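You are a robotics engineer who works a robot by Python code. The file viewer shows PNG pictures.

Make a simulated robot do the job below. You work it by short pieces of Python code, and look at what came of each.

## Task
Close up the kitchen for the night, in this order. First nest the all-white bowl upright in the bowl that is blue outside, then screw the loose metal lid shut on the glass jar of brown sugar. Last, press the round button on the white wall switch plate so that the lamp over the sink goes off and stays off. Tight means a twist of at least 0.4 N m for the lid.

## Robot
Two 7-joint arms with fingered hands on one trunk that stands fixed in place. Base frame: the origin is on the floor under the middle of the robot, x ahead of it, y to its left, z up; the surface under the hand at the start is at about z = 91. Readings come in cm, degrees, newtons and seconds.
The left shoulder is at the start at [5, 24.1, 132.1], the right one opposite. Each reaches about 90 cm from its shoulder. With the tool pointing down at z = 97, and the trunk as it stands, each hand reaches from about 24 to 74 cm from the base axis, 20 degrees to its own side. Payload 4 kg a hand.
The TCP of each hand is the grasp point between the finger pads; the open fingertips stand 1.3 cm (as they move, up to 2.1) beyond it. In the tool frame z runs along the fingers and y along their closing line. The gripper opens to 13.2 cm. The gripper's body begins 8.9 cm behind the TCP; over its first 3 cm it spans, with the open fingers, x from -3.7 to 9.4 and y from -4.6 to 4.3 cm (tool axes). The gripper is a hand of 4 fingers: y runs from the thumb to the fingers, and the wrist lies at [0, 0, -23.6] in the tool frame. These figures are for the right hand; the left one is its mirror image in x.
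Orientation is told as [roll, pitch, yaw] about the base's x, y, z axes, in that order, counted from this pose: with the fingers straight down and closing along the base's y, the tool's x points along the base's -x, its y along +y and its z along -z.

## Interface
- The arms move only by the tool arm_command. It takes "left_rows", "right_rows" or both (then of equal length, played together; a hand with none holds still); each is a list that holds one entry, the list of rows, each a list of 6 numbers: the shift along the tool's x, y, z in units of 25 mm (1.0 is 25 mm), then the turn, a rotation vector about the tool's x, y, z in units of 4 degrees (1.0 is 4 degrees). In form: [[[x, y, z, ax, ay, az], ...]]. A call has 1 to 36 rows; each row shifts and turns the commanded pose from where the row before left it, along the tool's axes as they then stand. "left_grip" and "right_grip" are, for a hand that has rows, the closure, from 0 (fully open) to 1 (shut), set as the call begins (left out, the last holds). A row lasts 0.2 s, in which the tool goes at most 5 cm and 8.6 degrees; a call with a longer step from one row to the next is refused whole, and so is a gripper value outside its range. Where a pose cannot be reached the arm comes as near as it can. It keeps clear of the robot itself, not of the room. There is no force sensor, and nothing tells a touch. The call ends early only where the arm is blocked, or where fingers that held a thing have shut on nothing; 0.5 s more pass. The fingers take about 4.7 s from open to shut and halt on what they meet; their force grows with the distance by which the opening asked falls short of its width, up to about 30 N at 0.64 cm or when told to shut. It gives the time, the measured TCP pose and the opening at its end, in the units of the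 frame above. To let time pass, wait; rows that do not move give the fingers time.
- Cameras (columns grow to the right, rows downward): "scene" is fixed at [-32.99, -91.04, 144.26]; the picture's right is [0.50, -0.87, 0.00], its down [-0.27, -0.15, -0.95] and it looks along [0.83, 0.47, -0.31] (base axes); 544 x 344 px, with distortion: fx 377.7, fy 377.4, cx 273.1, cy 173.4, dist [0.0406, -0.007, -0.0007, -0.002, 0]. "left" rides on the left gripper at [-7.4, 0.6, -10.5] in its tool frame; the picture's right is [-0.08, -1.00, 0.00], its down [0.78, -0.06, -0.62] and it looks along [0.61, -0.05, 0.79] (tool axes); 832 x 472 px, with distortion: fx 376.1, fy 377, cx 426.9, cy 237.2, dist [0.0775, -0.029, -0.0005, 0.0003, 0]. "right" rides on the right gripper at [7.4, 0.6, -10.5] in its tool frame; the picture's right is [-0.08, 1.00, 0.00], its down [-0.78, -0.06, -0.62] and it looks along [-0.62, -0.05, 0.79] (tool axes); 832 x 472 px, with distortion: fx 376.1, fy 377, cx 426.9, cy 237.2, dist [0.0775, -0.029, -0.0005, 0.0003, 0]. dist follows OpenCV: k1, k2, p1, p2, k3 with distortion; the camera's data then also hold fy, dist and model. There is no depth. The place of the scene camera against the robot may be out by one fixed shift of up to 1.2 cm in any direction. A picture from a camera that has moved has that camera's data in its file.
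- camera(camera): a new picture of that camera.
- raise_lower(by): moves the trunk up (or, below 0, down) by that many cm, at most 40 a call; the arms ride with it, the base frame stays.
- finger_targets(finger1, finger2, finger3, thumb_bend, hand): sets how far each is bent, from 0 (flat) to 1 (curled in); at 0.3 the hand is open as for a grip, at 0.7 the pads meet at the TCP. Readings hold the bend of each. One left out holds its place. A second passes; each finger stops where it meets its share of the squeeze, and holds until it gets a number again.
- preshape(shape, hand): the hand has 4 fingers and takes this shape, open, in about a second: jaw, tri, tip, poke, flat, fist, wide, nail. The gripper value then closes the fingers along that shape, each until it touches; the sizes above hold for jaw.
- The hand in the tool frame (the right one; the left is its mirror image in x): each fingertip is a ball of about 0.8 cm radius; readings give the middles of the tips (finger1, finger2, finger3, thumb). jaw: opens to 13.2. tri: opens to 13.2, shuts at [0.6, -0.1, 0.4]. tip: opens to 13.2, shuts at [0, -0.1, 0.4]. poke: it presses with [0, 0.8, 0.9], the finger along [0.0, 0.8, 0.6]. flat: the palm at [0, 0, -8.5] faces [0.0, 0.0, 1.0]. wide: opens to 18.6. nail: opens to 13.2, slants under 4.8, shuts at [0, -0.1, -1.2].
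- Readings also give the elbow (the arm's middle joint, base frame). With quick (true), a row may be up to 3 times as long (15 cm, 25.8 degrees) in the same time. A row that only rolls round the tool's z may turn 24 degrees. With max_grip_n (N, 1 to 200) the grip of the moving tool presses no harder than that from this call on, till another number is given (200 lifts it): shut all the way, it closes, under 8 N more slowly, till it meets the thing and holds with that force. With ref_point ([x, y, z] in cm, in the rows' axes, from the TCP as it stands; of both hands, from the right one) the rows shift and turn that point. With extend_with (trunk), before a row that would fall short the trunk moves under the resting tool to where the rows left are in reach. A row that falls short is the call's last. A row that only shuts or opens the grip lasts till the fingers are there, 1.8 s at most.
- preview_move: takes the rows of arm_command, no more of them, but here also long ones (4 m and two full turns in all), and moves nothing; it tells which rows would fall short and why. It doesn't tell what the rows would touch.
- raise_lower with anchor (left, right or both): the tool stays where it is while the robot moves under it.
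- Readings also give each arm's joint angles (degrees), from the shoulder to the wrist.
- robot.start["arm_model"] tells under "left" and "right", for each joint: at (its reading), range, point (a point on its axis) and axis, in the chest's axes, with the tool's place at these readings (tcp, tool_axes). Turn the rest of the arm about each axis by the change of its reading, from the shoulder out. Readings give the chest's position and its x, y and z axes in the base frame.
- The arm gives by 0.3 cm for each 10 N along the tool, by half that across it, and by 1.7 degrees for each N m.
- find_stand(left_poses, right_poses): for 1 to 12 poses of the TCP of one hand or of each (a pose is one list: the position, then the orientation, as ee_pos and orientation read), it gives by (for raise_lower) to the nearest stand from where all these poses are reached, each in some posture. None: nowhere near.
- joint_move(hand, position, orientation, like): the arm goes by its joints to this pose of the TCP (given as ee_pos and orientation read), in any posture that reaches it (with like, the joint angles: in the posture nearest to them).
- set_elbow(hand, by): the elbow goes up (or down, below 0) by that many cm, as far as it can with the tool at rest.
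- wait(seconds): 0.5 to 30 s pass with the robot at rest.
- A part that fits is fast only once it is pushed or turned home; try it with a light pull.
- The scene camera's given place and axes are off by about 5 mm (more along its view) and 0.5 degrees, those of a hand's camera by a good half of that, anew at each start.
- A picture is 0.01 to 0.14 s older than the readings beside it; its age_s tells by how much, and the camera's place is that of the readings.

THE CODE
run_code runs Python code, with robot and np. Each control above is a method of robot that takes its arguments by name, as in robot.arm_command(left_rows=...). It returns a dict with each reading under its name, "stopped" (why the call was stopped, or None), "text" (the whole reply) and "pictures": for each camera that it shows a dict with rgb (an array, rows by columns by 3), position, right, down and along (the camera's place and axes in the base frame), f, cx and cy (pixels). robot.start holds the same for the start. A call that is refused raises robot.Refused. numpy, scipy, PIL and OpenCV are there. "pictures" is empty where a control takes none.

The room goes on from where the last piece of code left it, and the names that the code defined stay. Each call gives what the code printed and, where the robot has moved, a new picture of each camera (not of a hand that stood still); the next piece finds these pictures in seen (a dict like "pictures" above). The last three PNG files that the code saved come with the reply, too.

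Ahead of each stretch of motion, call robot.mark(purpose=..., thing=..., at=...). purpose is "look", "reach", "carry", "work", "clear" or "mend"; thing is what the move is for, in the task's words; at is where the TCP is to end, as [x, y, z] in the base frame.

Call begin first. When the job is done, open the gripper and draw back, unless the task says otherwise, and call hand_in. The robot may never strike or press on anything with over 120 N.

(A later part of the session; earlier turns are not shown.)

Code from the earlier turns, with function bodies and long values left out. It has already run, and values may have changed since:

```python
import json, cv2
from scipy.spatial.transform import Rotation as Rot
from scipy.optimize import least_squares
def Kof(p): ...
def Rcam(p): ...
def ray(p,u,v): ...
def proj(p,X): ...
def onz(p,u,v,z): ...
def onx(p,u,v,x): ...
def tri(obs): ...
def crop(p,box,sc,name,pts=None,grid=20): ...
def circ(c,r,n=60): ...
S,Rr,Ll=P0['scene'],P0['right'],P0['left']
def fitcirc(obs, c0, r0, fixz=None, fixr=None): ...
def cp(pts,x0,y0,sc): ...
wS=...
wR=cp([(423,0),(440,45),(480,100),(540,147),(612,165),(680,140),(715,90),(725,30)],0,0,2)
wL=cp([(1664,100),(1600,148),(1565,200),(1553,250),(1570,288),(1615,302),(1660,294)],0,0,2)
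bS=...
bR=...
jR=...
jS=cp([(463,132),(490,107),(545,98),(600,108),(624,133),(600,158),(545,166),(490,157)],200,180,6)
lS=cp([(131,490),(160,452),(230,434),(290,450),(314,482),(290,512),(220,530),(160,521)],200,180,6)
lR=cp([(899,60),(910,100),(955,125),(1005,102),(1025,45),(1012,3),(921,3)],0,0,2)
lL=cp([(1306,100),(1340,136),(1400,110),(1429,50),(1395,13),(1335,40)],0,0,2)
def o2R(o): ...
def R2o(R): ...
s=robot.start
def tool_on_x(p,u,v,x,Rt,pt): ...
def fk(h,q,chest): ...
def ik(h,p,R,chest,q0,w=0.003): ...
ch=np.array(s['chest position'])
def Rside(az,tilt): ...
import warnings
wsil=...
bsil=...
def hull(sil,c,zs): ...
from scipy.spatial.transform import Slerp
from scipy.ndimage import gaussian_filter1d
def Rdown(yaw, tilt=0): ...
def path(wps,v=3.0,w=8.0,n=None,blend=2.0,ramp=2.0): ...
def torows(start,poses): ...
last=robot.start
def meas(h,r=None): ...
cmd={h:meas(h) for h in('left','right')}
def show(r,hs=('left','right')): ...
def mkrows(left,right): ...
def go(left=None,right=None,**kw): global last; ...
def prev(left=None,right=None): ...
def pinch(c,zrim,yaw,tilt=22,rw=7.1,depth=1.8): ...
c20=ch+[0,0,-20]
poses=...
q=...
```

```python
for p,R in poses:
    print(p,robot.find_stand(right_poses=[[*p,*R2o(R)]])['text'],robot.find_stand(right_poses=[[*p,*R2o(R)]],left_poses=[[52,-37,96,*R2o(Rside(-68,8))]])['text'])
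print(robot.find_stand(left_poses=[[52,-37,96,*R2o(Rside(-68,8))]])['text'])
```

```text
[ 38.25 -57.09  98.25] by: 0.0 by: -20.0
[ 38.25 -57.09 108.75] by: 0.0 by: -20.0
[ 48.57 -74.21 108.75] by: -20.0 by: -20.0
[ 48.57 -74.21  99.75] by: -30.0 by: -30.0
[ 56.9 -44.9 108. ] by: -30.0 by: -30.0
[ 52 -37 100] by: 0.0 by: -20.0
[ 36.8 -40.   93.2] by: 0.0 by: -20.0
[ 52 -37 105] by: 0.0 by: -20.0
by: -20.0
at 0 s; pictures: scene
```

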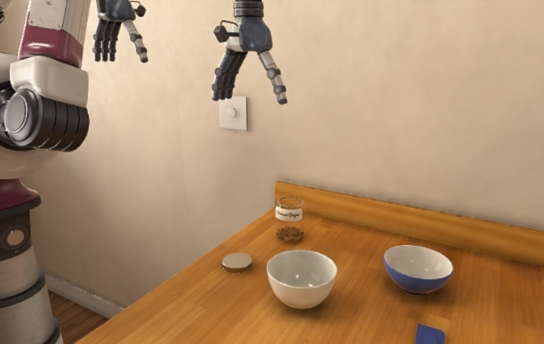

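```python
WB=np.array([32,-60.7]);
gp,gR=pinch(WB,99.5,120)
robot.mark(purpose='reach',thing='all-white bowl',at=[float(x) for x in gp])
last=robot.raise_lower(by=-22)
cmd={h:meas(h) for h in('left','right')};show(last)
pre=gp+np.array([0,0,7])-1.5*Rdown(120)[:,1]
ps=path([cmd['right'],(pre,gR)]);print(len(ps));prev(right=ps)
```

```text
t 3.2 stopped None chest [11.11, 0.07, 110.13]
left [ 38.59  -3.81 120.29] [0.0, -0.3, 0.2] w 13.17 err [0. 0. 0.] [0. 0. 0.] 
   q [170.0, 8.8, 79.6, 89.6, -29.6, -92.9, 166.5] elbow [29.77, 26.52, 139.31] 
   tips [[-2.29, 7.38, 0.51], [0.04, 7.36, 0.52], [2.3, 7.35, 0.49], [-0.04, -7.63, 0.43]] [0.3, 0.3, 0.3, 0.3]
right [ 37.97 -46.66 109.68] [-0.1, 7.1, -0.1] w 13.21 err [0. 0. 0.] [0. 0. 0.] 
   q [168.0, -17.1, -68.9, 110.2, -151.8, 78.4, 16.8] elbow [30.75, -16.66, 138.04] 
   tips [[2.35, 7.34, 0.47], [0.02, 7.41, 0.51], [-2.35, 7.36, 0.53], [0.03, -7.5, 0.39]] [0.3, 0.3, 0.3, 0.3]
18
every row is in reach
right fingertips at the last pose, as now bent (base frame): [[34.6, -61.8, 107.4], [33.5, -59.8, 107.4], [32.3, -57.8, 107.4], [45.4, -52.9, 101.9]]
at 3 s; pictures: scene, right, left
```

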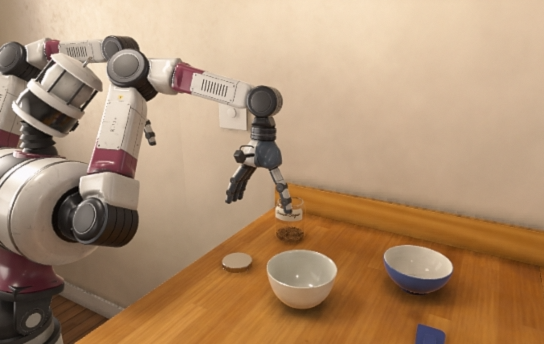

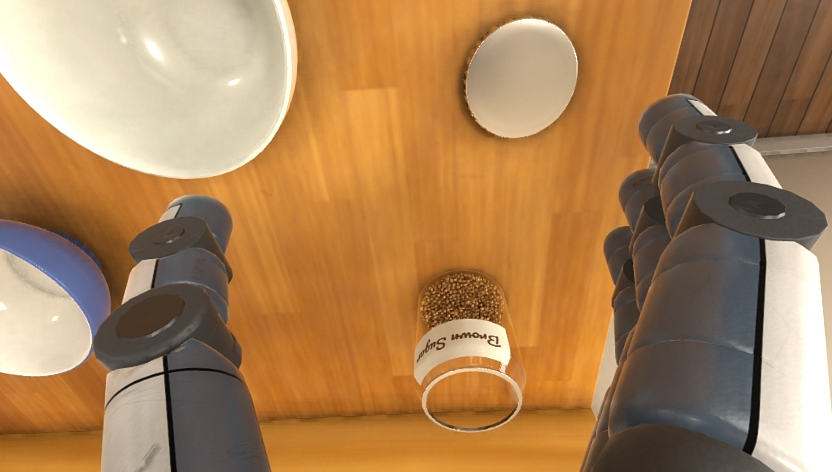

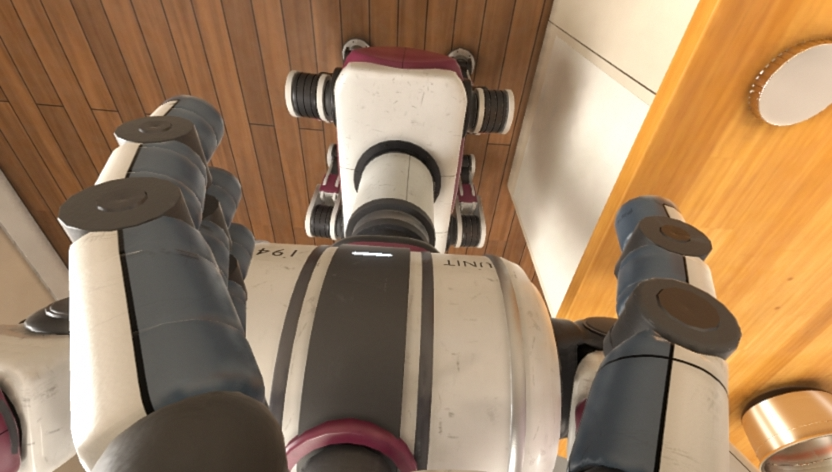

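```python
P1=dict(seen);r1=last
print(last['chest axes'],last['trunk travel left (down, up)'])
def fk2(h,q,r=None):
    r=r or last;C=np.array(r['chest axes']).T;c=np.array(r['chest position'])
    a,b,P=fk(h,q,np.zeros(3));return C@a+c,C@b,P@C.T+c
def ik2(h,p,R,q0,r=None,w=0.003):
    r=r or last;C=np.array(r['chest axes']).T;c=np.array(r['chest position'])
    return ik(h,C.T@(np.array(p)-c),C.T@R,np.zeros(3),np.array(q0,float),w)
for h in('left','right'): print(fk2(h,last[h+'_joint angles'])[0],last[h+'_ee_pos'])
for J in ([56.8,-44.5],[56,-42],[55,-39],[54,-37]):
  for az in (-55,-65,-75,-85):
    q,e=ik2('left',[*J,96],Rside(az,8),[90,-10,70,60,-15,0,0.]);print(J,az,np.round(q),round(e,2),fk2('left',q)[2][3],robot.find_stand(left_poses=[[*J,96,*R2o(Rside(az,8))]])['text'])
R1=P1['right']
crop(R1,(390,255,550,445),5,'a.png');crop(R1,(440,0,600,160),6,'b.png');crop(R1,(0,0,320,400),3,'c.png')
```

```text
[[0.95, 0.0, -0.3123], [0.0, 1.0, 0.0], [0.3123, 0.0, 0.95]] [-11.2, 23.9]
[ 38.67  -3.83 120.25] [38.59, -3.81, 120.29]
[ 37.89 -46.54 109.62] [37.97, -46.66, 109.68]
[56.8, -44.5] -55 [ 90. -23.  90.  69.  -5.  35. -11.] 1.3 [41.85  7.97 99.88] by: None
[56.8, -44.5] -65 [ 97. -23.  83.  64.  -3.  23.  -2.] 0.0 [ 42.81   8.   103.44] by: None
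[56.8, -44.5] -75 [ 99. -22.  82.  59.  -9.   7.   5.] 0.0 [ 43.31   8.65 104.26] by: None
[56.8, -44.5] -85 [ 98. -23.  84.  50. -11. -12.   3.] 0.0 [ 42.87   8.01 103.67] by: None
[56, -42] -55 [ 97. -22.  83.  74.  -4.  41.  -0.] 0.0 [ 43.13   8.76 103.04] by: None
[56, -42] -65 [ 99. -18.  81.  73.  -5.  27.   3.] 0.0 [ 44.22  10.59 104.2 ] by: None
[56, -42] -75 [100. -16.  81.  68.  -9.  11.   5.] 0.0 [ 44.66  11.57 104.4 ] by: None
[56, -42] -85 [ 98. -17.  84.  60. -11.  -7.   3.] 0.0 [ 44.47  11.36 103.78] by: -10.0
[55, -39] -55 [ 97. -16.  83.  83.  -4.  45.  -0.] 0.0 [ 44.4   11.67 102.76] by: None
[55, -39] -65 [ 99. -13.  81.  82.  -5.  31.   2.] 0.0 [ 45.37  13.67 104.07] by: -10.0
[55, -39] -75 [100. -11.  81.  78.  -8.  15.   4.] 0.0 [ 45.79  14.84 104.49] by: -10.0
[55, -39] -85 [ 99. -11.  83.  71. -11.  -3.   4.] 0.0 [ 45.74  14.96 103.95] by: -10.0
[54, -37] -55 [ 97. -13.  83.  89.  -5.  48.  -1.] 0.0 [ 45.01  13.51 102.5 ] by: 0.0
[54, -37] -65 [99. -9. 81. 88. -6. 33.  2.] 0.0 [ 45.92  15.64 103.93] by: -10.0
[54, -37] -75 [100.  -7.  81.  84.  -8.  17.   4.] 0.0 [ 46.33  16.95 104.51] by: 0.0
[54, -37] -85 [100.  -7.  83.  78. -11.   0.   4.] 0.0 [ 46.32  17.27 104.08] by: -10.0
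at 3 s; pictures: scene, a.png, b.png, c.png
```

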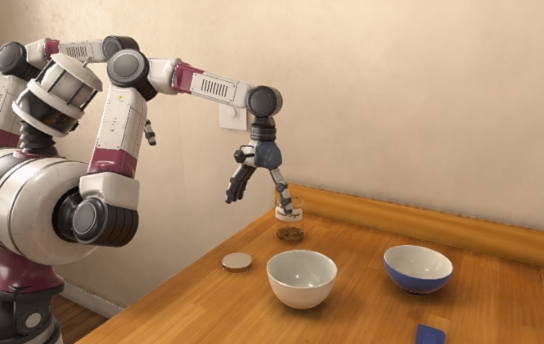

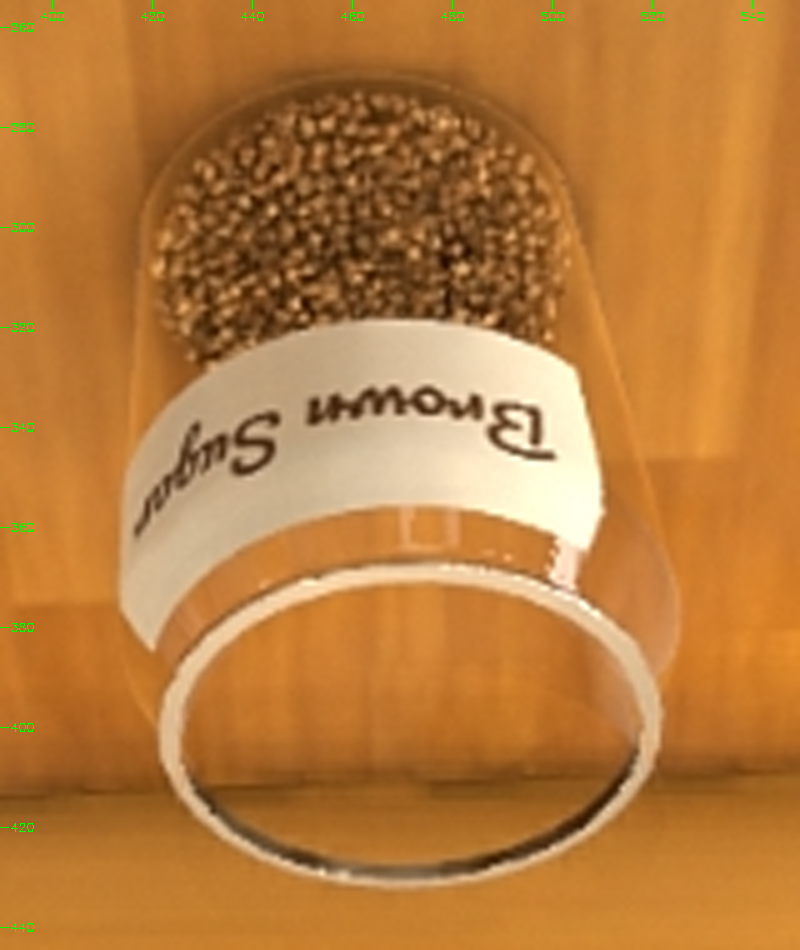

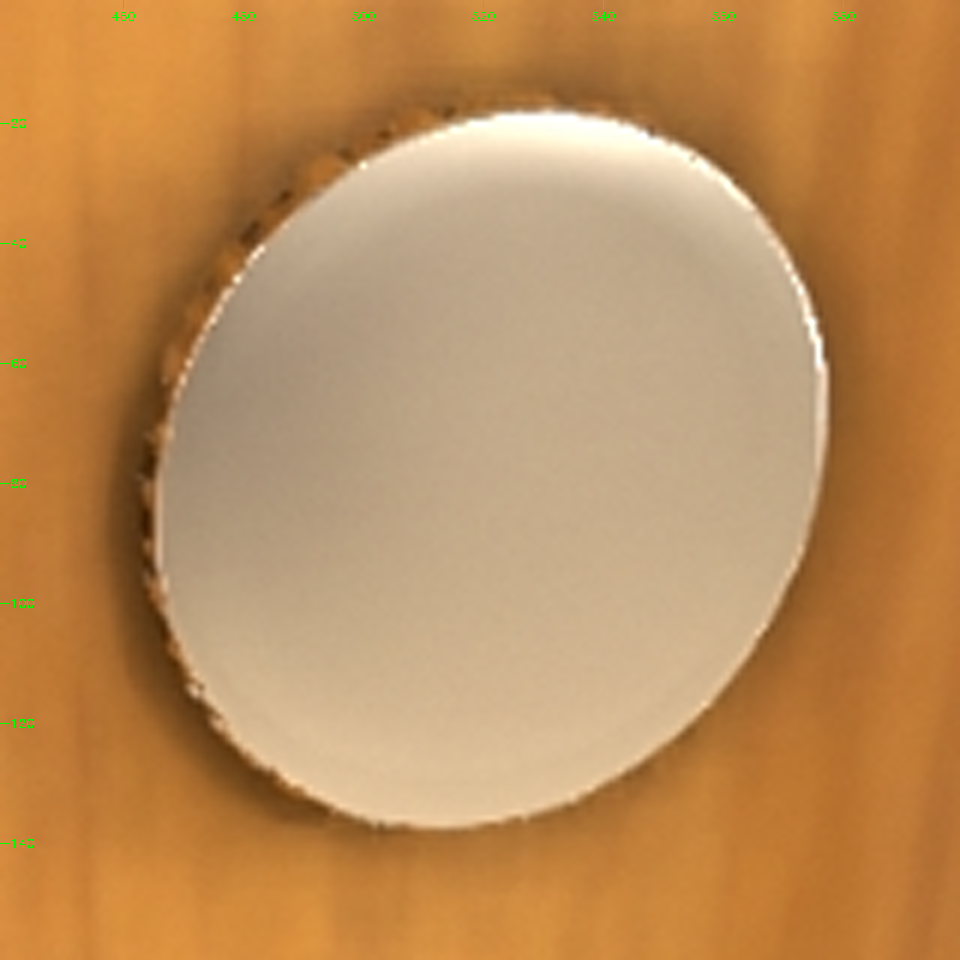

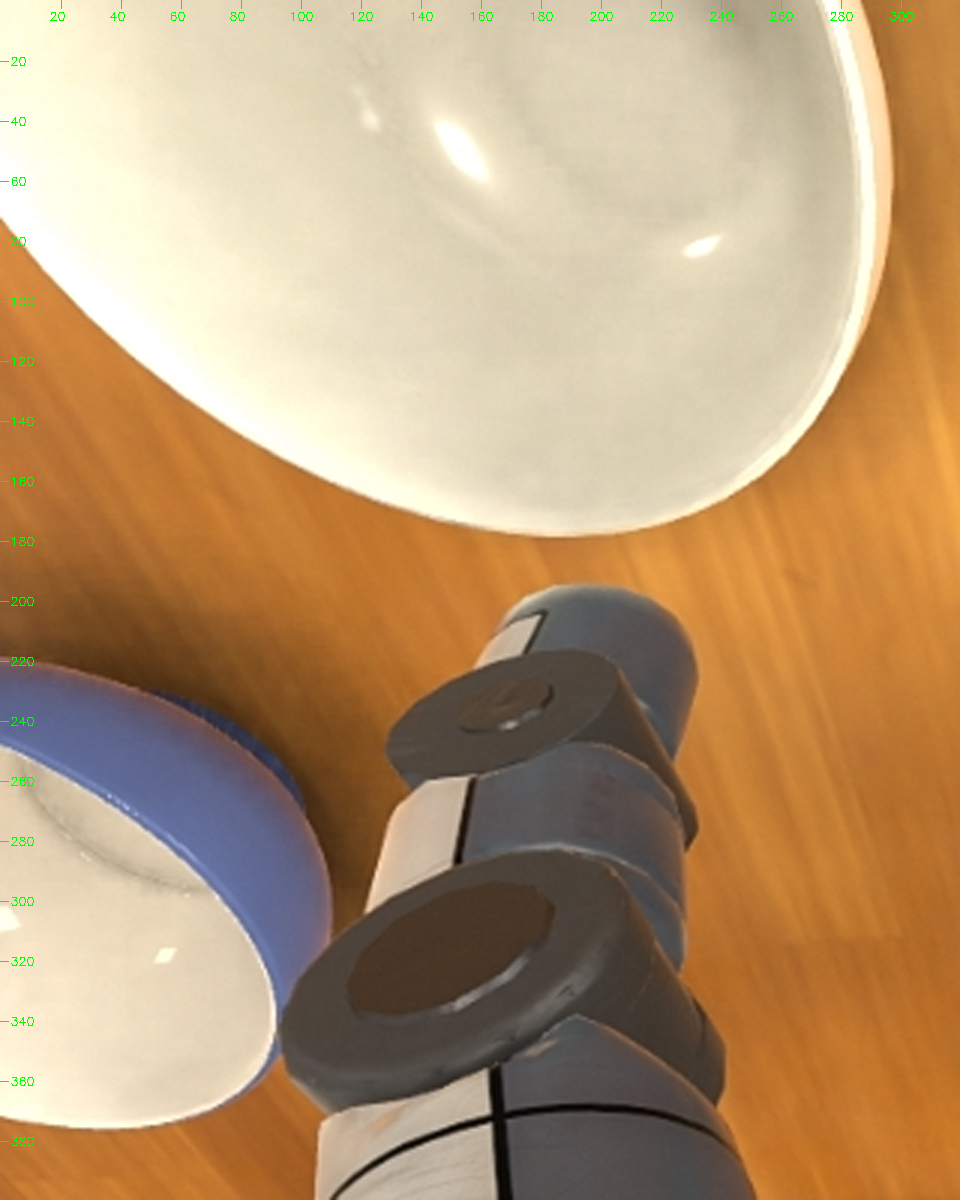

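```python
jR1=cp([(158,740),(175,670),(230,612),(310,575),(420,561),(520,573),(600,612),(650,668),(663,720),(640,785),(570,845),(480,877),(395,886),(300,872),(220,835),(175,788)],390,255,5)
lR1=cp([(154,520),(170,415),(210,315),(270,232),(360,162),(450,122),(540,109),(640,127),(720,172),(790,255),(828,380),(815,510),(770,630),(690,735),(580,800),(445,828),(330,808),(250,757),(195,685),(165,605)],440,0,6)
wR1=cp([(0,218),(70,298),(150,372),(250,441),(350,490),(450,523),(570,537),(680,518),(760,479),(810,420),(855,325),(874,230),(866,120),(835,10)],0,0,3)
bR1=cp([(0,741),(100,792),(200,862),(260,940),(279,1020),(255,1082),(190,1118),(100,1130),(5,1117)],0,0,3)
def adj(p,e):
    q=dict(p);Rc=Rcam(p);q['position']=np.array(p['position'])+Rc.T@e[:3]
    Rn=Rot.from_rotvec(np.radians(e[3:6])).as_matrix()@Rc
    q['right'],q['down'],q['along']=Rn;return q
OBS=[('white','scene',S,wS),('white','right',Rr,wR),('white','left',Ll,wL),('white','right',R1,wR1),
('blue','scene',S,bS),('blue','right',Rr,bR),('blue','right',R1,bR1),
('jar','scene',S,jS),('jar','right',Rr,jR),('jar','right',R1,jR1),
('lid','scene',S,lS),('lid','right',Rr,lR),('lid','left',Ll,lL),('lid','right',R1,lR1)]
C0={'white':[32,-60.7,99.5,7.6],'blue':[49.2,-81.4,98.3,7.4],'jar':[56.9,-44.9,103,3.85],'lid':[36.8,-40,92.4,3.9]}
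def cdist(p,c,r,pts):
    uv=proj(p,circ(c,r,240));pts=np.array(pts)
    i=np.argmin(((pts[:,None]-uv[None])**2).sum(2),1)
    t=uv[(i+1)%240]-uv[i-1];t/=np.linalg.norm(t,axis=1)[:,None];d=pts-uv[i]
    return d[:,0]*t[:,1]-d[:,1]*t[:,0]
def bundle():
    global CE,CF
    names=list(C0);cams=['scene','right','left'];sig=np.r_[[.7]*3,[.5]*3,[.25]*3,[.3]*3,[.25]*3,[.3]*3]
    def res(x):
        out=[x[:18]/sig]
        for n,c,p,pts in OBS:
            k=cams.index(c);j=18+4*names.index(n)
            out.append(cdist(adj(p,x[6*k:6*k+6]),x[j:j+3],x[j+3],pts)/1.0)
        return np.concatenate(out)
    f=least_squares(res,np.r_[np.zeros(18),np.concatenate([C0[n] for n in names])],loss='soft_l1',f_scale=2)
    sd=np.sqrt(np.diag(np.linalg.inv(f.jac.T@f.jac)))
    CE={c:f.x[6*k:6*k+6] for k,c in enumerate(cams)};CF={n:f.x[18+4*j:22+4*j] for j,n in enumerate(names)}
    print('rms',np.sqrt(np.mean(f.fun[18:]**2)),CE)
    for j,n in enumerate(names):print(n,CF[n],'+-',sd[18+4*j:22+4*j])
bundle()
for az,tl in ((-75,8),(-85,8)):
    RL=Rside(az,tl);J=np.array([56.8,-44.5,96])
    ps=path([cmd['left'],(J-18*RL[:,2],RL),(J,RL)],v=3,w=8);print(len(ps));prev(left=ps)
```

```text
rms 0.5213498348338285 {'scene': array([ 0.03, -0.01,  0.07,  0.2 , -0.1 , -0.1 ]), 'right': array([ 0.11, -0.04,  0.31,  0.52,  0.02,  0.27]), 'left': array([ 0.09,  0.17, -0.04,  0.01, -0.06, -0.33])}
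white [ 32.23 -60.77  99.41   7.58] +- [0.24 0.23 0.14 0.04]
blue [ 50.01 -81.73  98.1    7.46] +- [0.32 0.27 0.17 0.04]
jar [ 57.93 -44.75 102.29   3.86] +- [0.3  0.26 0.18 0.03]
lid [ 36.97 -40.27  92.72   3.77] +- [0.22 0.22 0.08 0.02]
22
left hand would fall short: row 9, 10, 11, 12, 13, 14, 15, 16, 18, 20, 21, 22 (row 9: joint 1, 7 at its end (1 is at the shoulder); short by 2.4 cm and 7.0 degrees; no clear posture reaches the last pose from here; with extend_with the robot looks for a place from which the rows are in reach)
left fingertips at the last pose, as now bent (base frame): [[64.1, -43.6, 98.0], [64.0, -43.3, 95.7], [63.9, -43.0, 93.4], [49.5, -47.0, 95.8]]
23
left hand would fall short: row 21, 22, 23 (row 21: the arm would meet the robot's body; short by 1.5 cm and 0.0 degrees; no clear posture reaches the last pose from here; with extend_with the robot looks for a place from which the rows are in reach)
left fingertips at the last pose, as now bent (base frame): [[64.2, -44.8, 98.0], [64.2, -44.5, 95.7], [64.2, -44.2, 93.4], [49.2, -45.7, 95.8]]
at 3 s; pictures: scene
```

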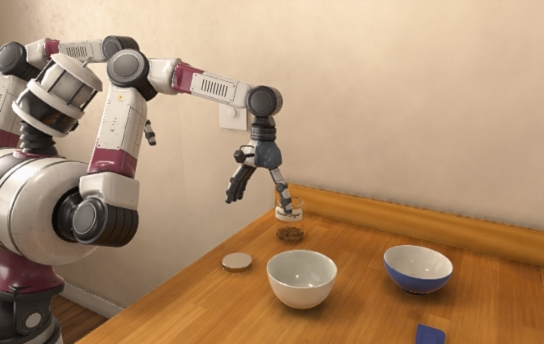

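```python
gp,gR=pinch(CF['white'],CF['white'][2],120)
robot.mark(purpose='reach',thing='all-white bowl',at=[float(x) for x in gp])
pre=gp+np.array([0,0,6])-1.5*Rdown(120)[:,1]
r=go(right=path([cmd['right'],(pre,gR)]),right_grip=0.62)
```

```text
t 7.3 stopped None chest [11.15, 0.06, 110.11]
right [ 39.85 -56.55 104.06] [22.0, -0.4, 120.2] w 5.04 err [ 0.08 -0.14 -0.1 ] [0.35 0.2  0.2 ] 
   q [146.3, -9.6, -76.1, 99.7, -148.1, 72.1, -106.4] elbow [40.55, -21.39, 130.02] 
   tips [[2.37, 3.29, 0.47], [-0.03, 3.36, 0.55], [-2.31, 3.28, 0.49], [0.0, -3.5, 0.32]] [0.55, 0.55, 0.55, 0.55]
at 7 s; pictures: scene, right
```

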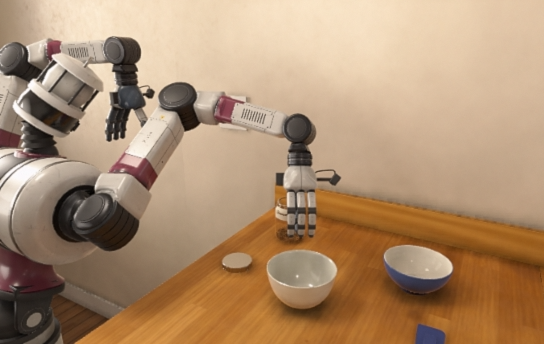

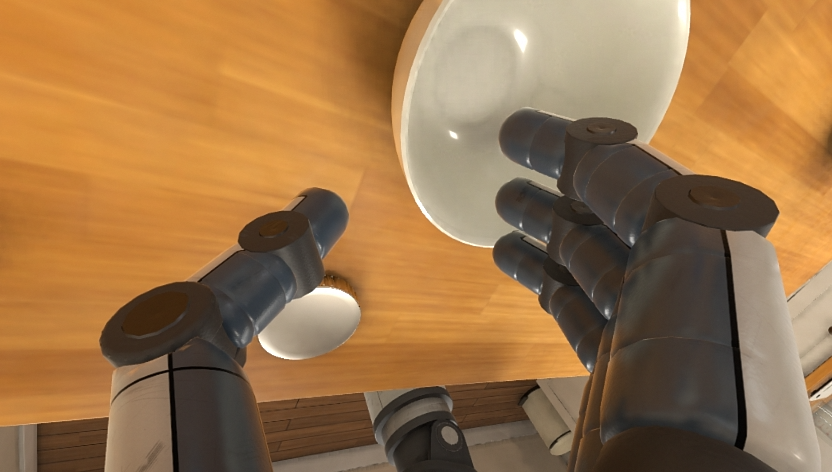

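```python
from scipy.ndimage import map_coordinates, gaussian_filter
R2=seen['right']
def ov(p,cam,names): 
    return np.concatenate([proj(adj(p,CE[cam]),circ(CF[n][:3],CF[n][3],90)) for n in names])
crop(R2,(240,0,720,380),3,'a.png',ov(R2,'right',['white','lid']))
crop(R2,(240,260,380,380),7,'b.png')
```

```text
at 7 s; pictures: a.png, b.png
```

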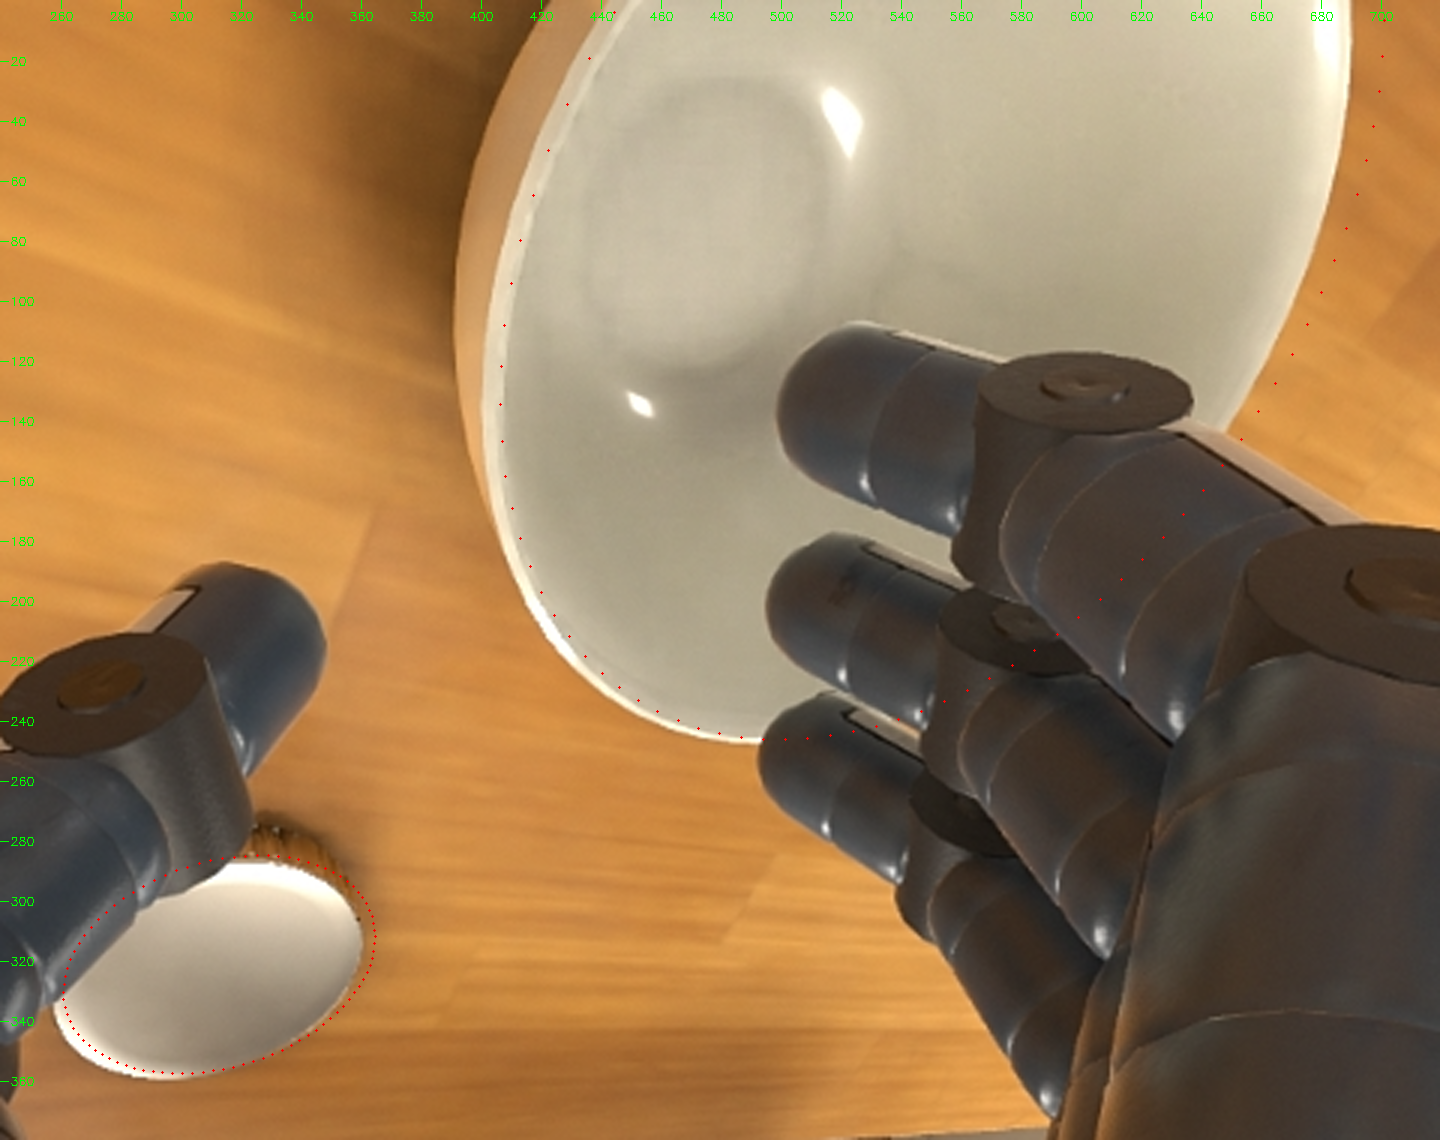

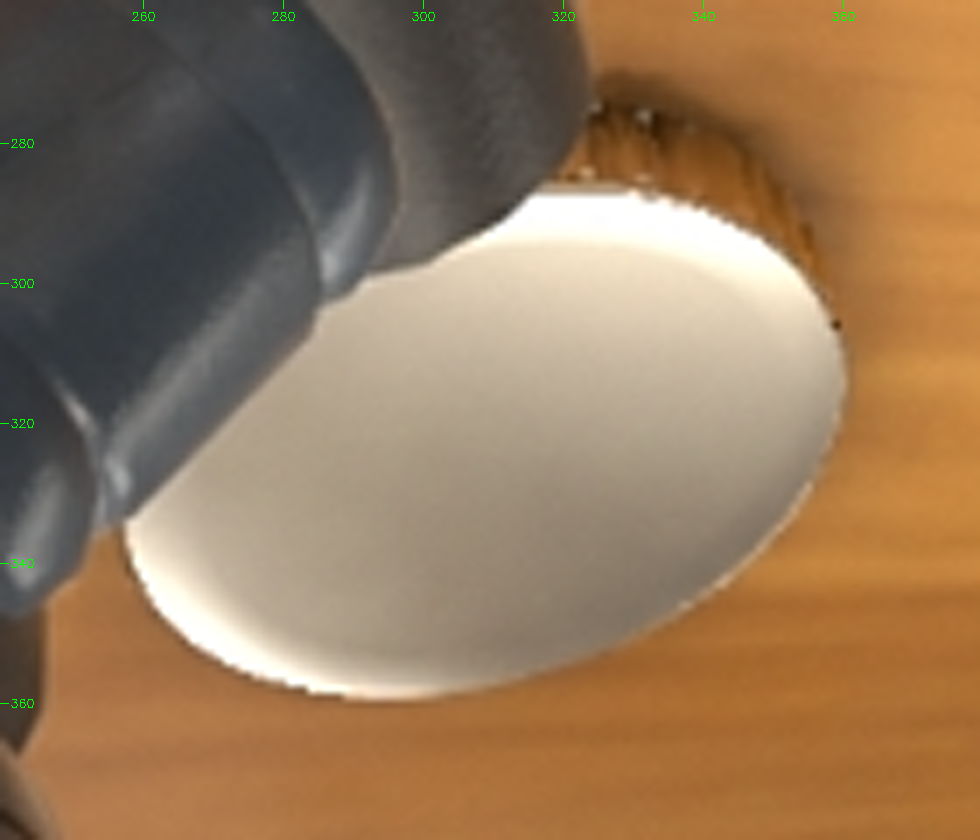

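```python
wR2=cp([(597,3),(548,100),(510,210),(488,320),(481,420),(493,520),(523,605),(575,675),(650,722),(750,744),(1232,420),(1290,305),(1332,180),(1351,50)],240,0,3)
lR2=cp([(125,540),(150,610),(230,668),(390,701),(520,682),(650,627),(760,550),(825,465),(847,380),(825,300),(750,228),(640,191),(560,190)],240,260,7)
OBS+=[('white','right',R2,wR2),('lid','right',R2,lR2)]
bundle()
```

```text
rms 0.5679972485832631 {'scene': array([-0.04,  0.08,  0.31,  0.18, -0.05, -0.13]), 'right': array([ 0.28, -0.05,  0.34,  0.5 , -0.01,  0.14]), 'left': array([-0.01,  0.15, -0.06,  0.  ,  0.  , -0.22])}
white [ 32.27 -60.56  99.32   7.55] +- [0.08 0.06 0.25 0.03]
blue [ 49.95 -81.48  98.05   7.44] +- [0.16 0.13 0.28 0.03]
jar [ 57.95 -44.58 102.25   3.86] +- [0.17 0.09 0.29 0.03]
lid [ 37.02 -40.04  92.61   3.78] +- [0.07 0.05 0.28 0.02]
at 7 s; pictures: none, as the robot has not moved
```

```python
gp,gR=pinch(CF['white'],CF['white'][2],120,rw=7.05,depth=1.9)
r=go(right=path([cmd['right'],(gp,gR)],v=1.6),right_grip=0.70)
r=go(right=[cmd['right']],right_grip=1.0)
```

```text
t 8.7 stopped None chest [11.1, 0.06, 110.12]
right [ 38.29 -56.91  97.88] [22.0, -0.4, 120.1] w 3.93 err [-0.18  0.07 -0.08] [0.35 0.2  0.1 ] 
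   q [143.0, -7.8, -72.2, 105.5, -143.9, 63.0, -108.1] elbow [41.92, -22.01, 128.48] 
   tips [[2.29, 2.79, 0.63], [-0.07, 2.83, 0.59], [-2.33, 2.92, 0.55], [0.0, -2.87, 0.39]] [0.58, 0.58, 0.58, 0.58]
t 11.2 stopped None chest [11.11, 0.06, 110.12]
right [ 38.32 -56.91  97.88] [22.0, -0.3, 120.0] w 0.33 err [-0.15  0.07 -0.08] [0.26 0.15 0.  ] 
   q [143.0, -7.9, -72.2, 105.5, -143.8, 63.0, -108.1] elbow [41.92, -22.01, 128.48] 
   tips [[2.28, 0.98, 0.52], [0.01, 0.55, 0.49], [-2.21, 1.05, 0.52], [-0.06, -0.85, 0.23]] [0.69, 0.71, 0.69, 0.69]
at 11 s; pictures: scene, right
```

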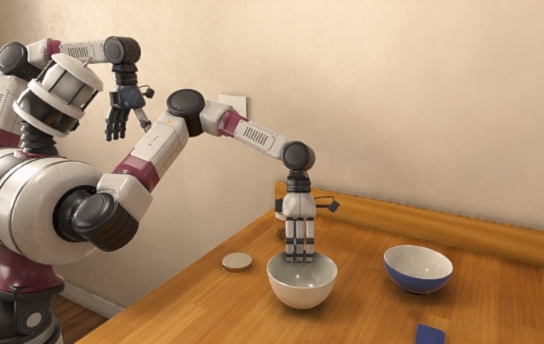

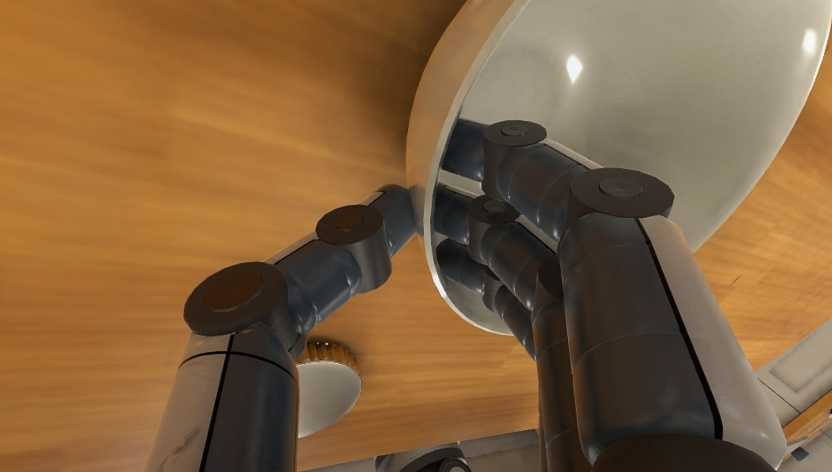

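```python
R3=seen['right'];r3=last
bp,bR_=pinch(CF['blue'],101.0,175,rw=7.05,depth=1.9)
robot.mark(purpose='carry',thing='all-white bowl',at=[float(x) for x in bp])
r=go(right=path([cmd['right'],(gp+[0.3,-0.4,4],gR)],v=1.3))
```

```text
t 12.7 stopped None chest [11.12, 0.04, 110.12]
right [ 38.78 -57.4  101.72] [22.0, -0.4, 120.0] w 0.27 err [ 0.01 -0.02 -0.24] [0.35 0.2  0.  ] 
   q [145.3, -8.0, -75.2, 101.6, -146.9, 68.3, -107.6] elbow [41.03, -22.27, 129.53] 
   tips [[2.28, 0.98, 0.52], [0.04, 0.61, 0.57], [-2.26, 1.17, 0.47], [0.01, -0.76, 0.14]] [0.69, 0.71, 0.68, 0.69]
at 13 s; pictures: scene, right
```

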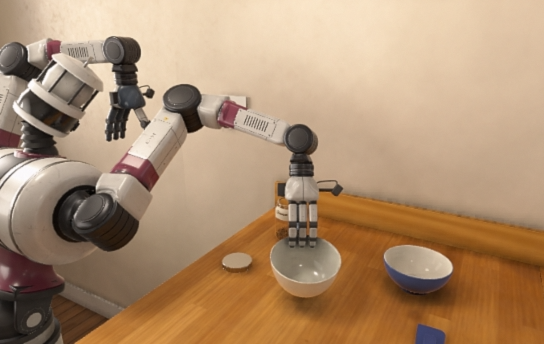

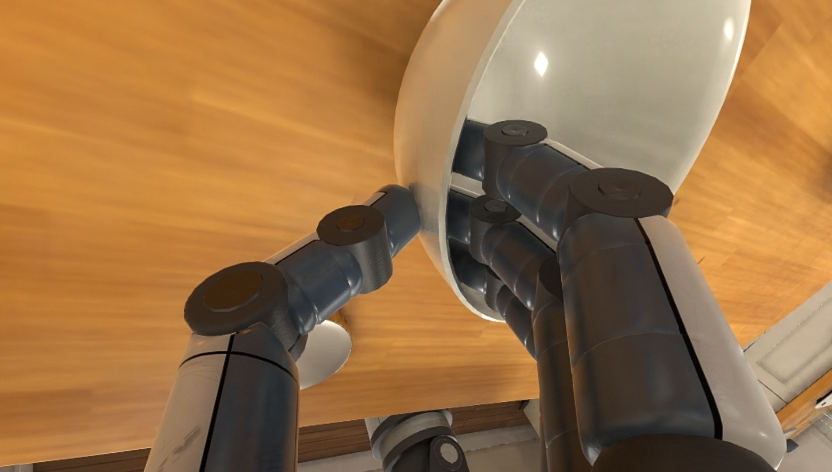

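```python
R4=seen['right'];S4=seen['scene'];r4=last
crop(R4,(380,0,780,340),3,'a.png');crop(S4,(255,220,360,320),9,'b.png')
```

```text
at 13 s; pictures: a.png, b.png
```

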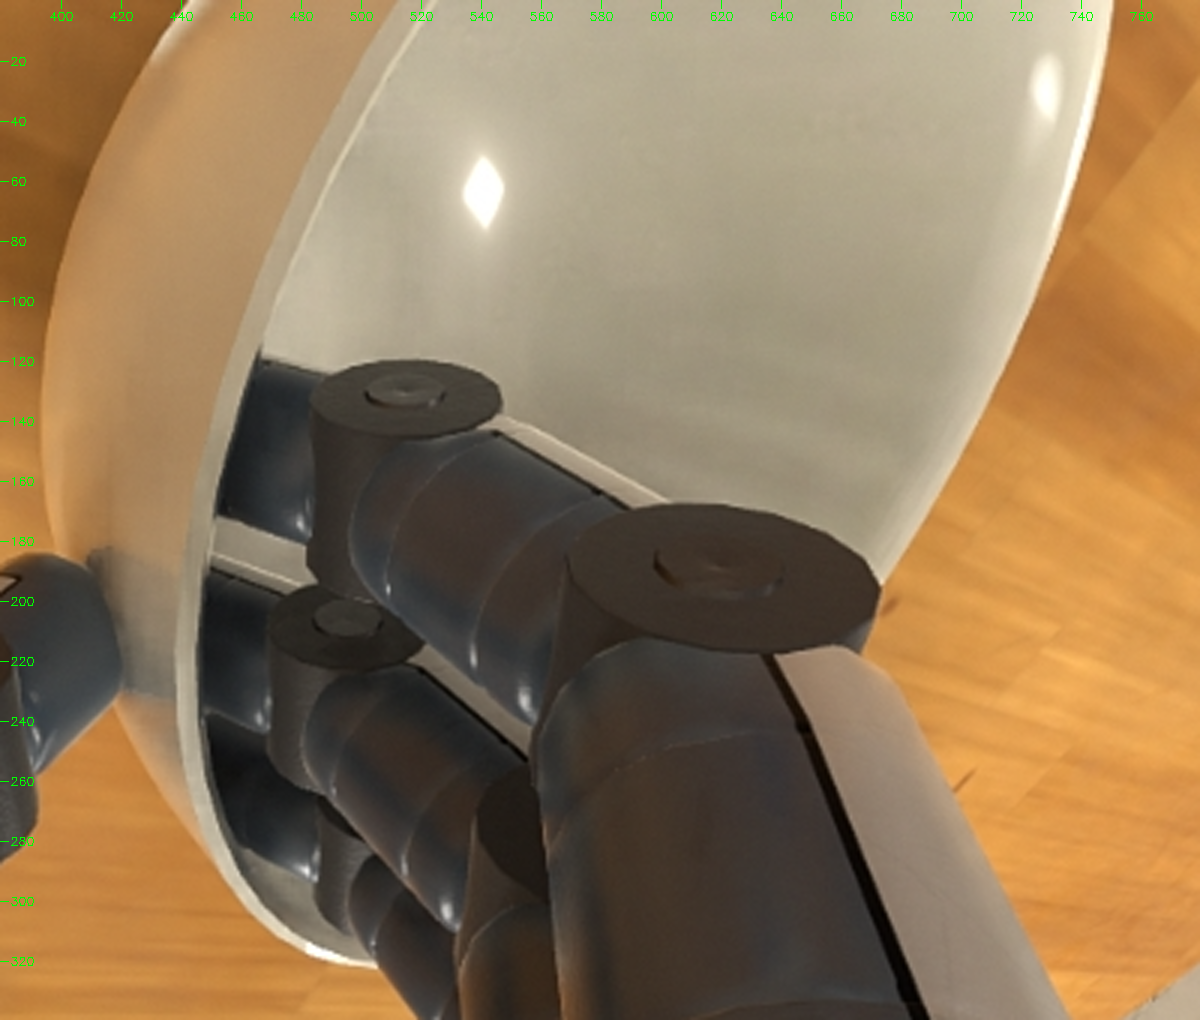

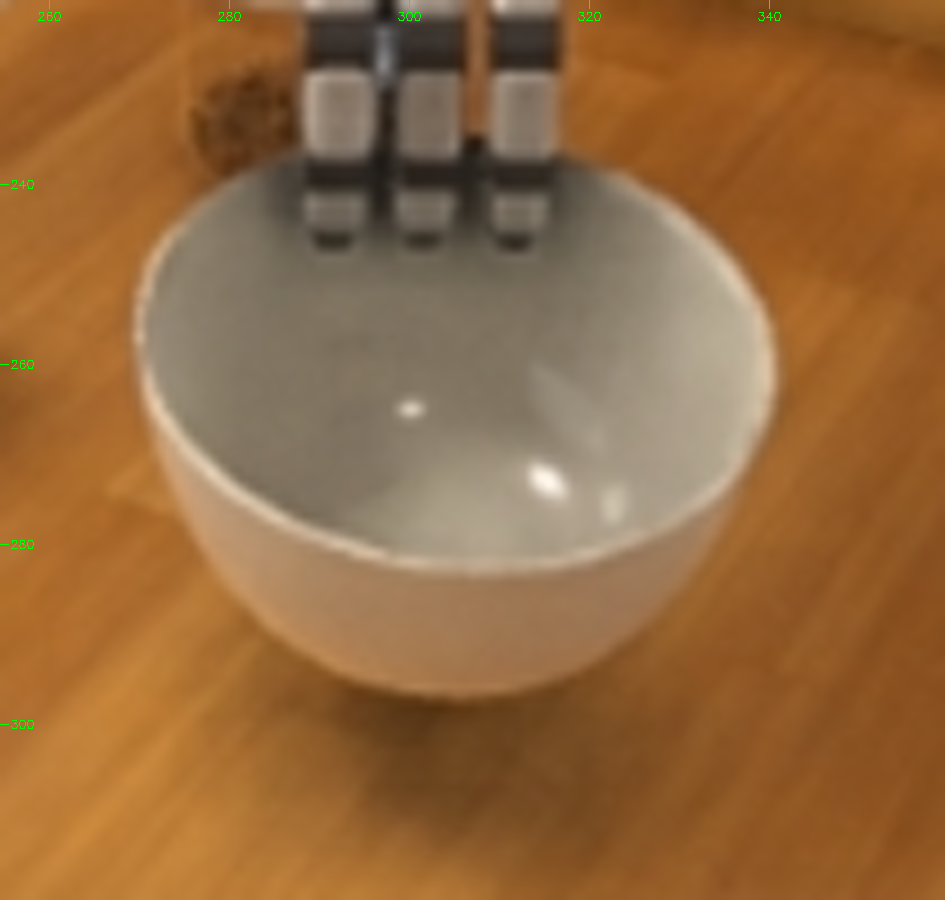

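```python
def tcirc(c,ab,r,n=240):
    return circ([0,0,0],r,n)@Rot.from_rotvec(np.radians([ab[0],ab[1],0])).as_matrix().T+c
def pdist(uv,pts):
    pts=np.array(pts);n=len(uv);i=np.argmin(((pts[:,None]-uv[None])**2).sum(2),1)
    t=uv[(i+1)%n]-uv[i-1];t/=np.linalg.norm(t,axis=1)[:,None];d=pts-uv[i]
    return d[:,0]*t[:,1]-d[:,1]*t[:,0]
def projs(p,X):
    Xc=(X-p['position'])@Rcam(p).T;ok=np.hypot(Xc[:,0],Xc[:,1])<1.7*Xc[:,2];return proj(p,X[ok])
def fittilt(obs,c0,r):
    f=least_squares(lambda x:np.concatenate([pdist(projs(adj(p,CE[c]),tcirc(x[:3],x[3:],r)),pts) for c,p,pts in obs]),[*c0,0,0],loss='soft_l1')
    nrm=Rot.from_rotvec(np.radians([*f.x[3:],0])).apply([0,0,1])
    print('centre',f.x[:3],'tilt',f.x[3:],round(np.hypot(*f.x[3:]),1),'rms',np.sqrt(np.mean(f.fun**2)));return f.x[:3],nrm
wR4=cp([(408,3),(350,90),(290,195),(240,310),(200,450),(180,600),(178,730),(200,840),(250,918),(310,957),(370,968),(885,580),(960,460),(1030,315),(1085,160),(1112,20)],380,0,3)
wS4=cp([(134,320),(155,245),(225,185),(620,172),(700,220),(760,300),(778,380),(745,470),(650,545),(490,577),(330,550),(220,490),(155,410)],255,220,9)
c4,n4=fittilt([('right',R4,wR4),('scene',S4,wS4)],[32.5,-61,102],7.55)
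p_,R_=meas('right');cb=R_.T@(c4-p_);nb=R_.T@n4;print(cb,nb,np.degrees(np.arctan2(nb[1],-nb[2])))
```

```text
Traceback (most recent call last):
  File "code18", line 11, in fittilt
    f=least_squares(lambda x:np.concatenate([pdist(projs(adj(p,CE[c]),tcirc(x[:3],x[3:],r)),pts) for c,p,pts in obs]),[*c0,0,0],loss='soft_l1')
  File "code18", line 11, in <lambda>
    f=least_squares(lambda x:np.concatenate([pdist(projs(adj(p,CE[c]),tcirc(x[:3],x[3:],r)),pts) for c,p,pts in obs]),[*c0,0,0],loss='soft_l1')
                                                   ~~~~~^^^^^^^^^^^^^^^^^^^^^^^^^^^^^^^^^^^
  File "code18", line 9, in projs
    Xc=(X-p['position'])@Rcam(p).T;ok=np.hypot(Xc[:,0],Xc[:,1])<1.7*Xc[:,2];return proj(p,X[ok])
                                                                                   ~~~~^^^^^^^^^
  File "code2", line 13, in proj
    uv,_=cv2.projectPoints(Xc,np.zeros(3),np.zeros(3),Kof(p),np.array(p['dist'],float)); return uv[:,0]
                                                                                                ~~^^^^^
TypeError: 'NoneType' object is not subscriptable
at 13 s; pictures: none, as the robot has not moved
```

```python
def fittilt(obs,c0,r,ab0=(0,0)):
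    x0=np.array([*c0,*ab0],float);b=np.array([3,3,3,25,25.])
    f=least_squares(lambda d:np.concatenate([pdist(projs(adj(p,CE[c]),tcirc((x0+d)[:3],(x0+d)[3:],r)),pts) for c,p,pts in obs]),np.zeros(5),loss='soft_l1',bounds=(-b,b),x_scale=[.3,.3,.3,2,2])
    x=x0+f.x;nrm=Rot.from_rotvec(np.radians([*x[3:],0])).apply([0,0,1])
    print('centre',x[:3],'tilt',x[3:],round(np.hypot(*x[3:]),1),'rms',np.sqrt(np.mean(f.fun**2)));return x[:3],nrm
c4,n4=fittilt([('right',R4,wR4),('scene',S4,wS4)],[32.5,-61,101.5],7.55,(6,-10))
p_,R_=meas('right');cb=R_.T@(c4-p_);nb=R_.T@n4;print(cb,nb,np.degrees(np.arctan2(nb[1],-nb[2])))
```

```text
centre [ 32.31 -61.36 101.97] tilt [ 6.47 -9.57] 11.5 rms 0.7964822775342497
[0.19 7.13 2.6 ] [ 0.01  0.55 -0.83] 33.519056000324824
at 13 s; pictures: none, as the robot has not moved
```

```python
def bowlpose(c,yaw,tilt):
    R=Rdown(yaw,tilt);return np.array(c,float)-R@cb,R
B=CF['blue'][:2]
ps=path([cmd['right'],bowlpose([36,-65.5,109.8],135,28),bowlpose([*(B+[-1,1.2]),110.2],172,35),bowlpose([*B,107],175,35)],v=2.4,w=6)
print(len(ps));prev(right=ps)
pv=robot.preview_move(**mkrows(None,ps))['text']
if 'every row is in reach' in pv: r=go(right=ps)
```

```text
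14
every row is in reach
right fingertips at the last pose, as now bent (base frame): [[52.6, -75.4, 104.9], [50.3, -74.9, 104.6], [48.0, -75.2, 105.1], [50.5, -73.6, 104.2]]
t 16.0 stopped None chest [11.19, 0.07, 110.23]
right [ 50.47 -74.2  104.75] [34.6, -0.5, 175.2] w 0.28 err [ 0.07 -0.04 -0.3 ] [0.44 0.46 0.2 ] 
   q [141.4, 6.2, -74.2, 77.4, -141.8, 48.8, -154.4] elbow [41.52, -30.7, 127.3] 
   tips [[2.28, 0.98, 0.52], [0.0, 0.59, 0.52], [-2.26, 1.17, 0.47], [0.01, -0.76, 0.14]] [0.69, 0.71, 0.68, 0.69]
at 16 s; pictures: scene, right
```

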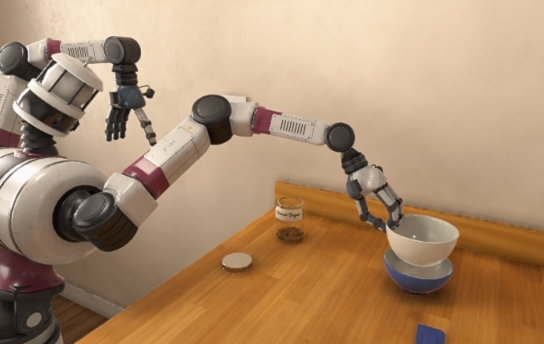

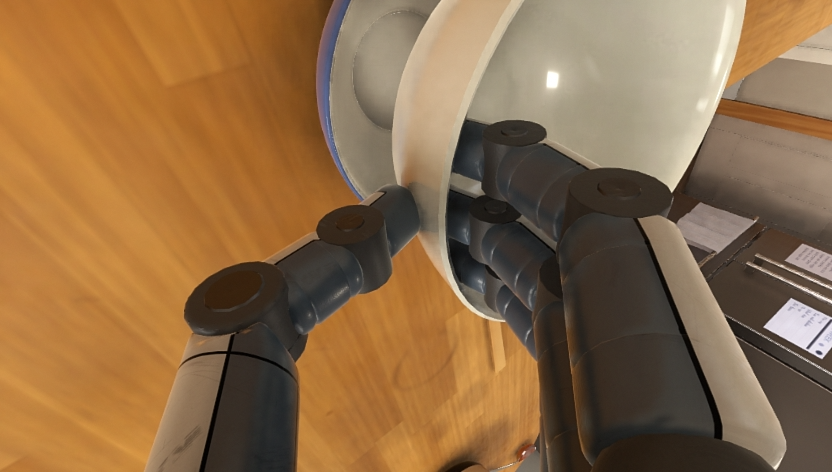

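```python
R5=seen['right'];S5=seen['scene'];r5=last
p_,R_=meas('right');c5=p_+R_@cb;n5=R_@nb;ab=np.degrees([-n5[1],n5[0]]);print(c5,ab)
crop(R5,(300,0,780,340),3,'a.png',np.r_[ov(R5,'right',['blue']),projs(adj(R5,CE['right']),tcirc(c5,ab,7.55,90)),proj(adj(R5,CE['right']),circ([*B,92],3,40))]);crop(S5,(360,195,480,305),8,'b.png',np.r_[ov(S5,'scene',['blue']),projs(adj(S5,CE['scene']),tcirc(c5,ab,7.55,90))])
```

```text
[ 50.06 -81.54 106.65] [-1.    1.01]
at 16 s; pictures: a.png, b.png
```

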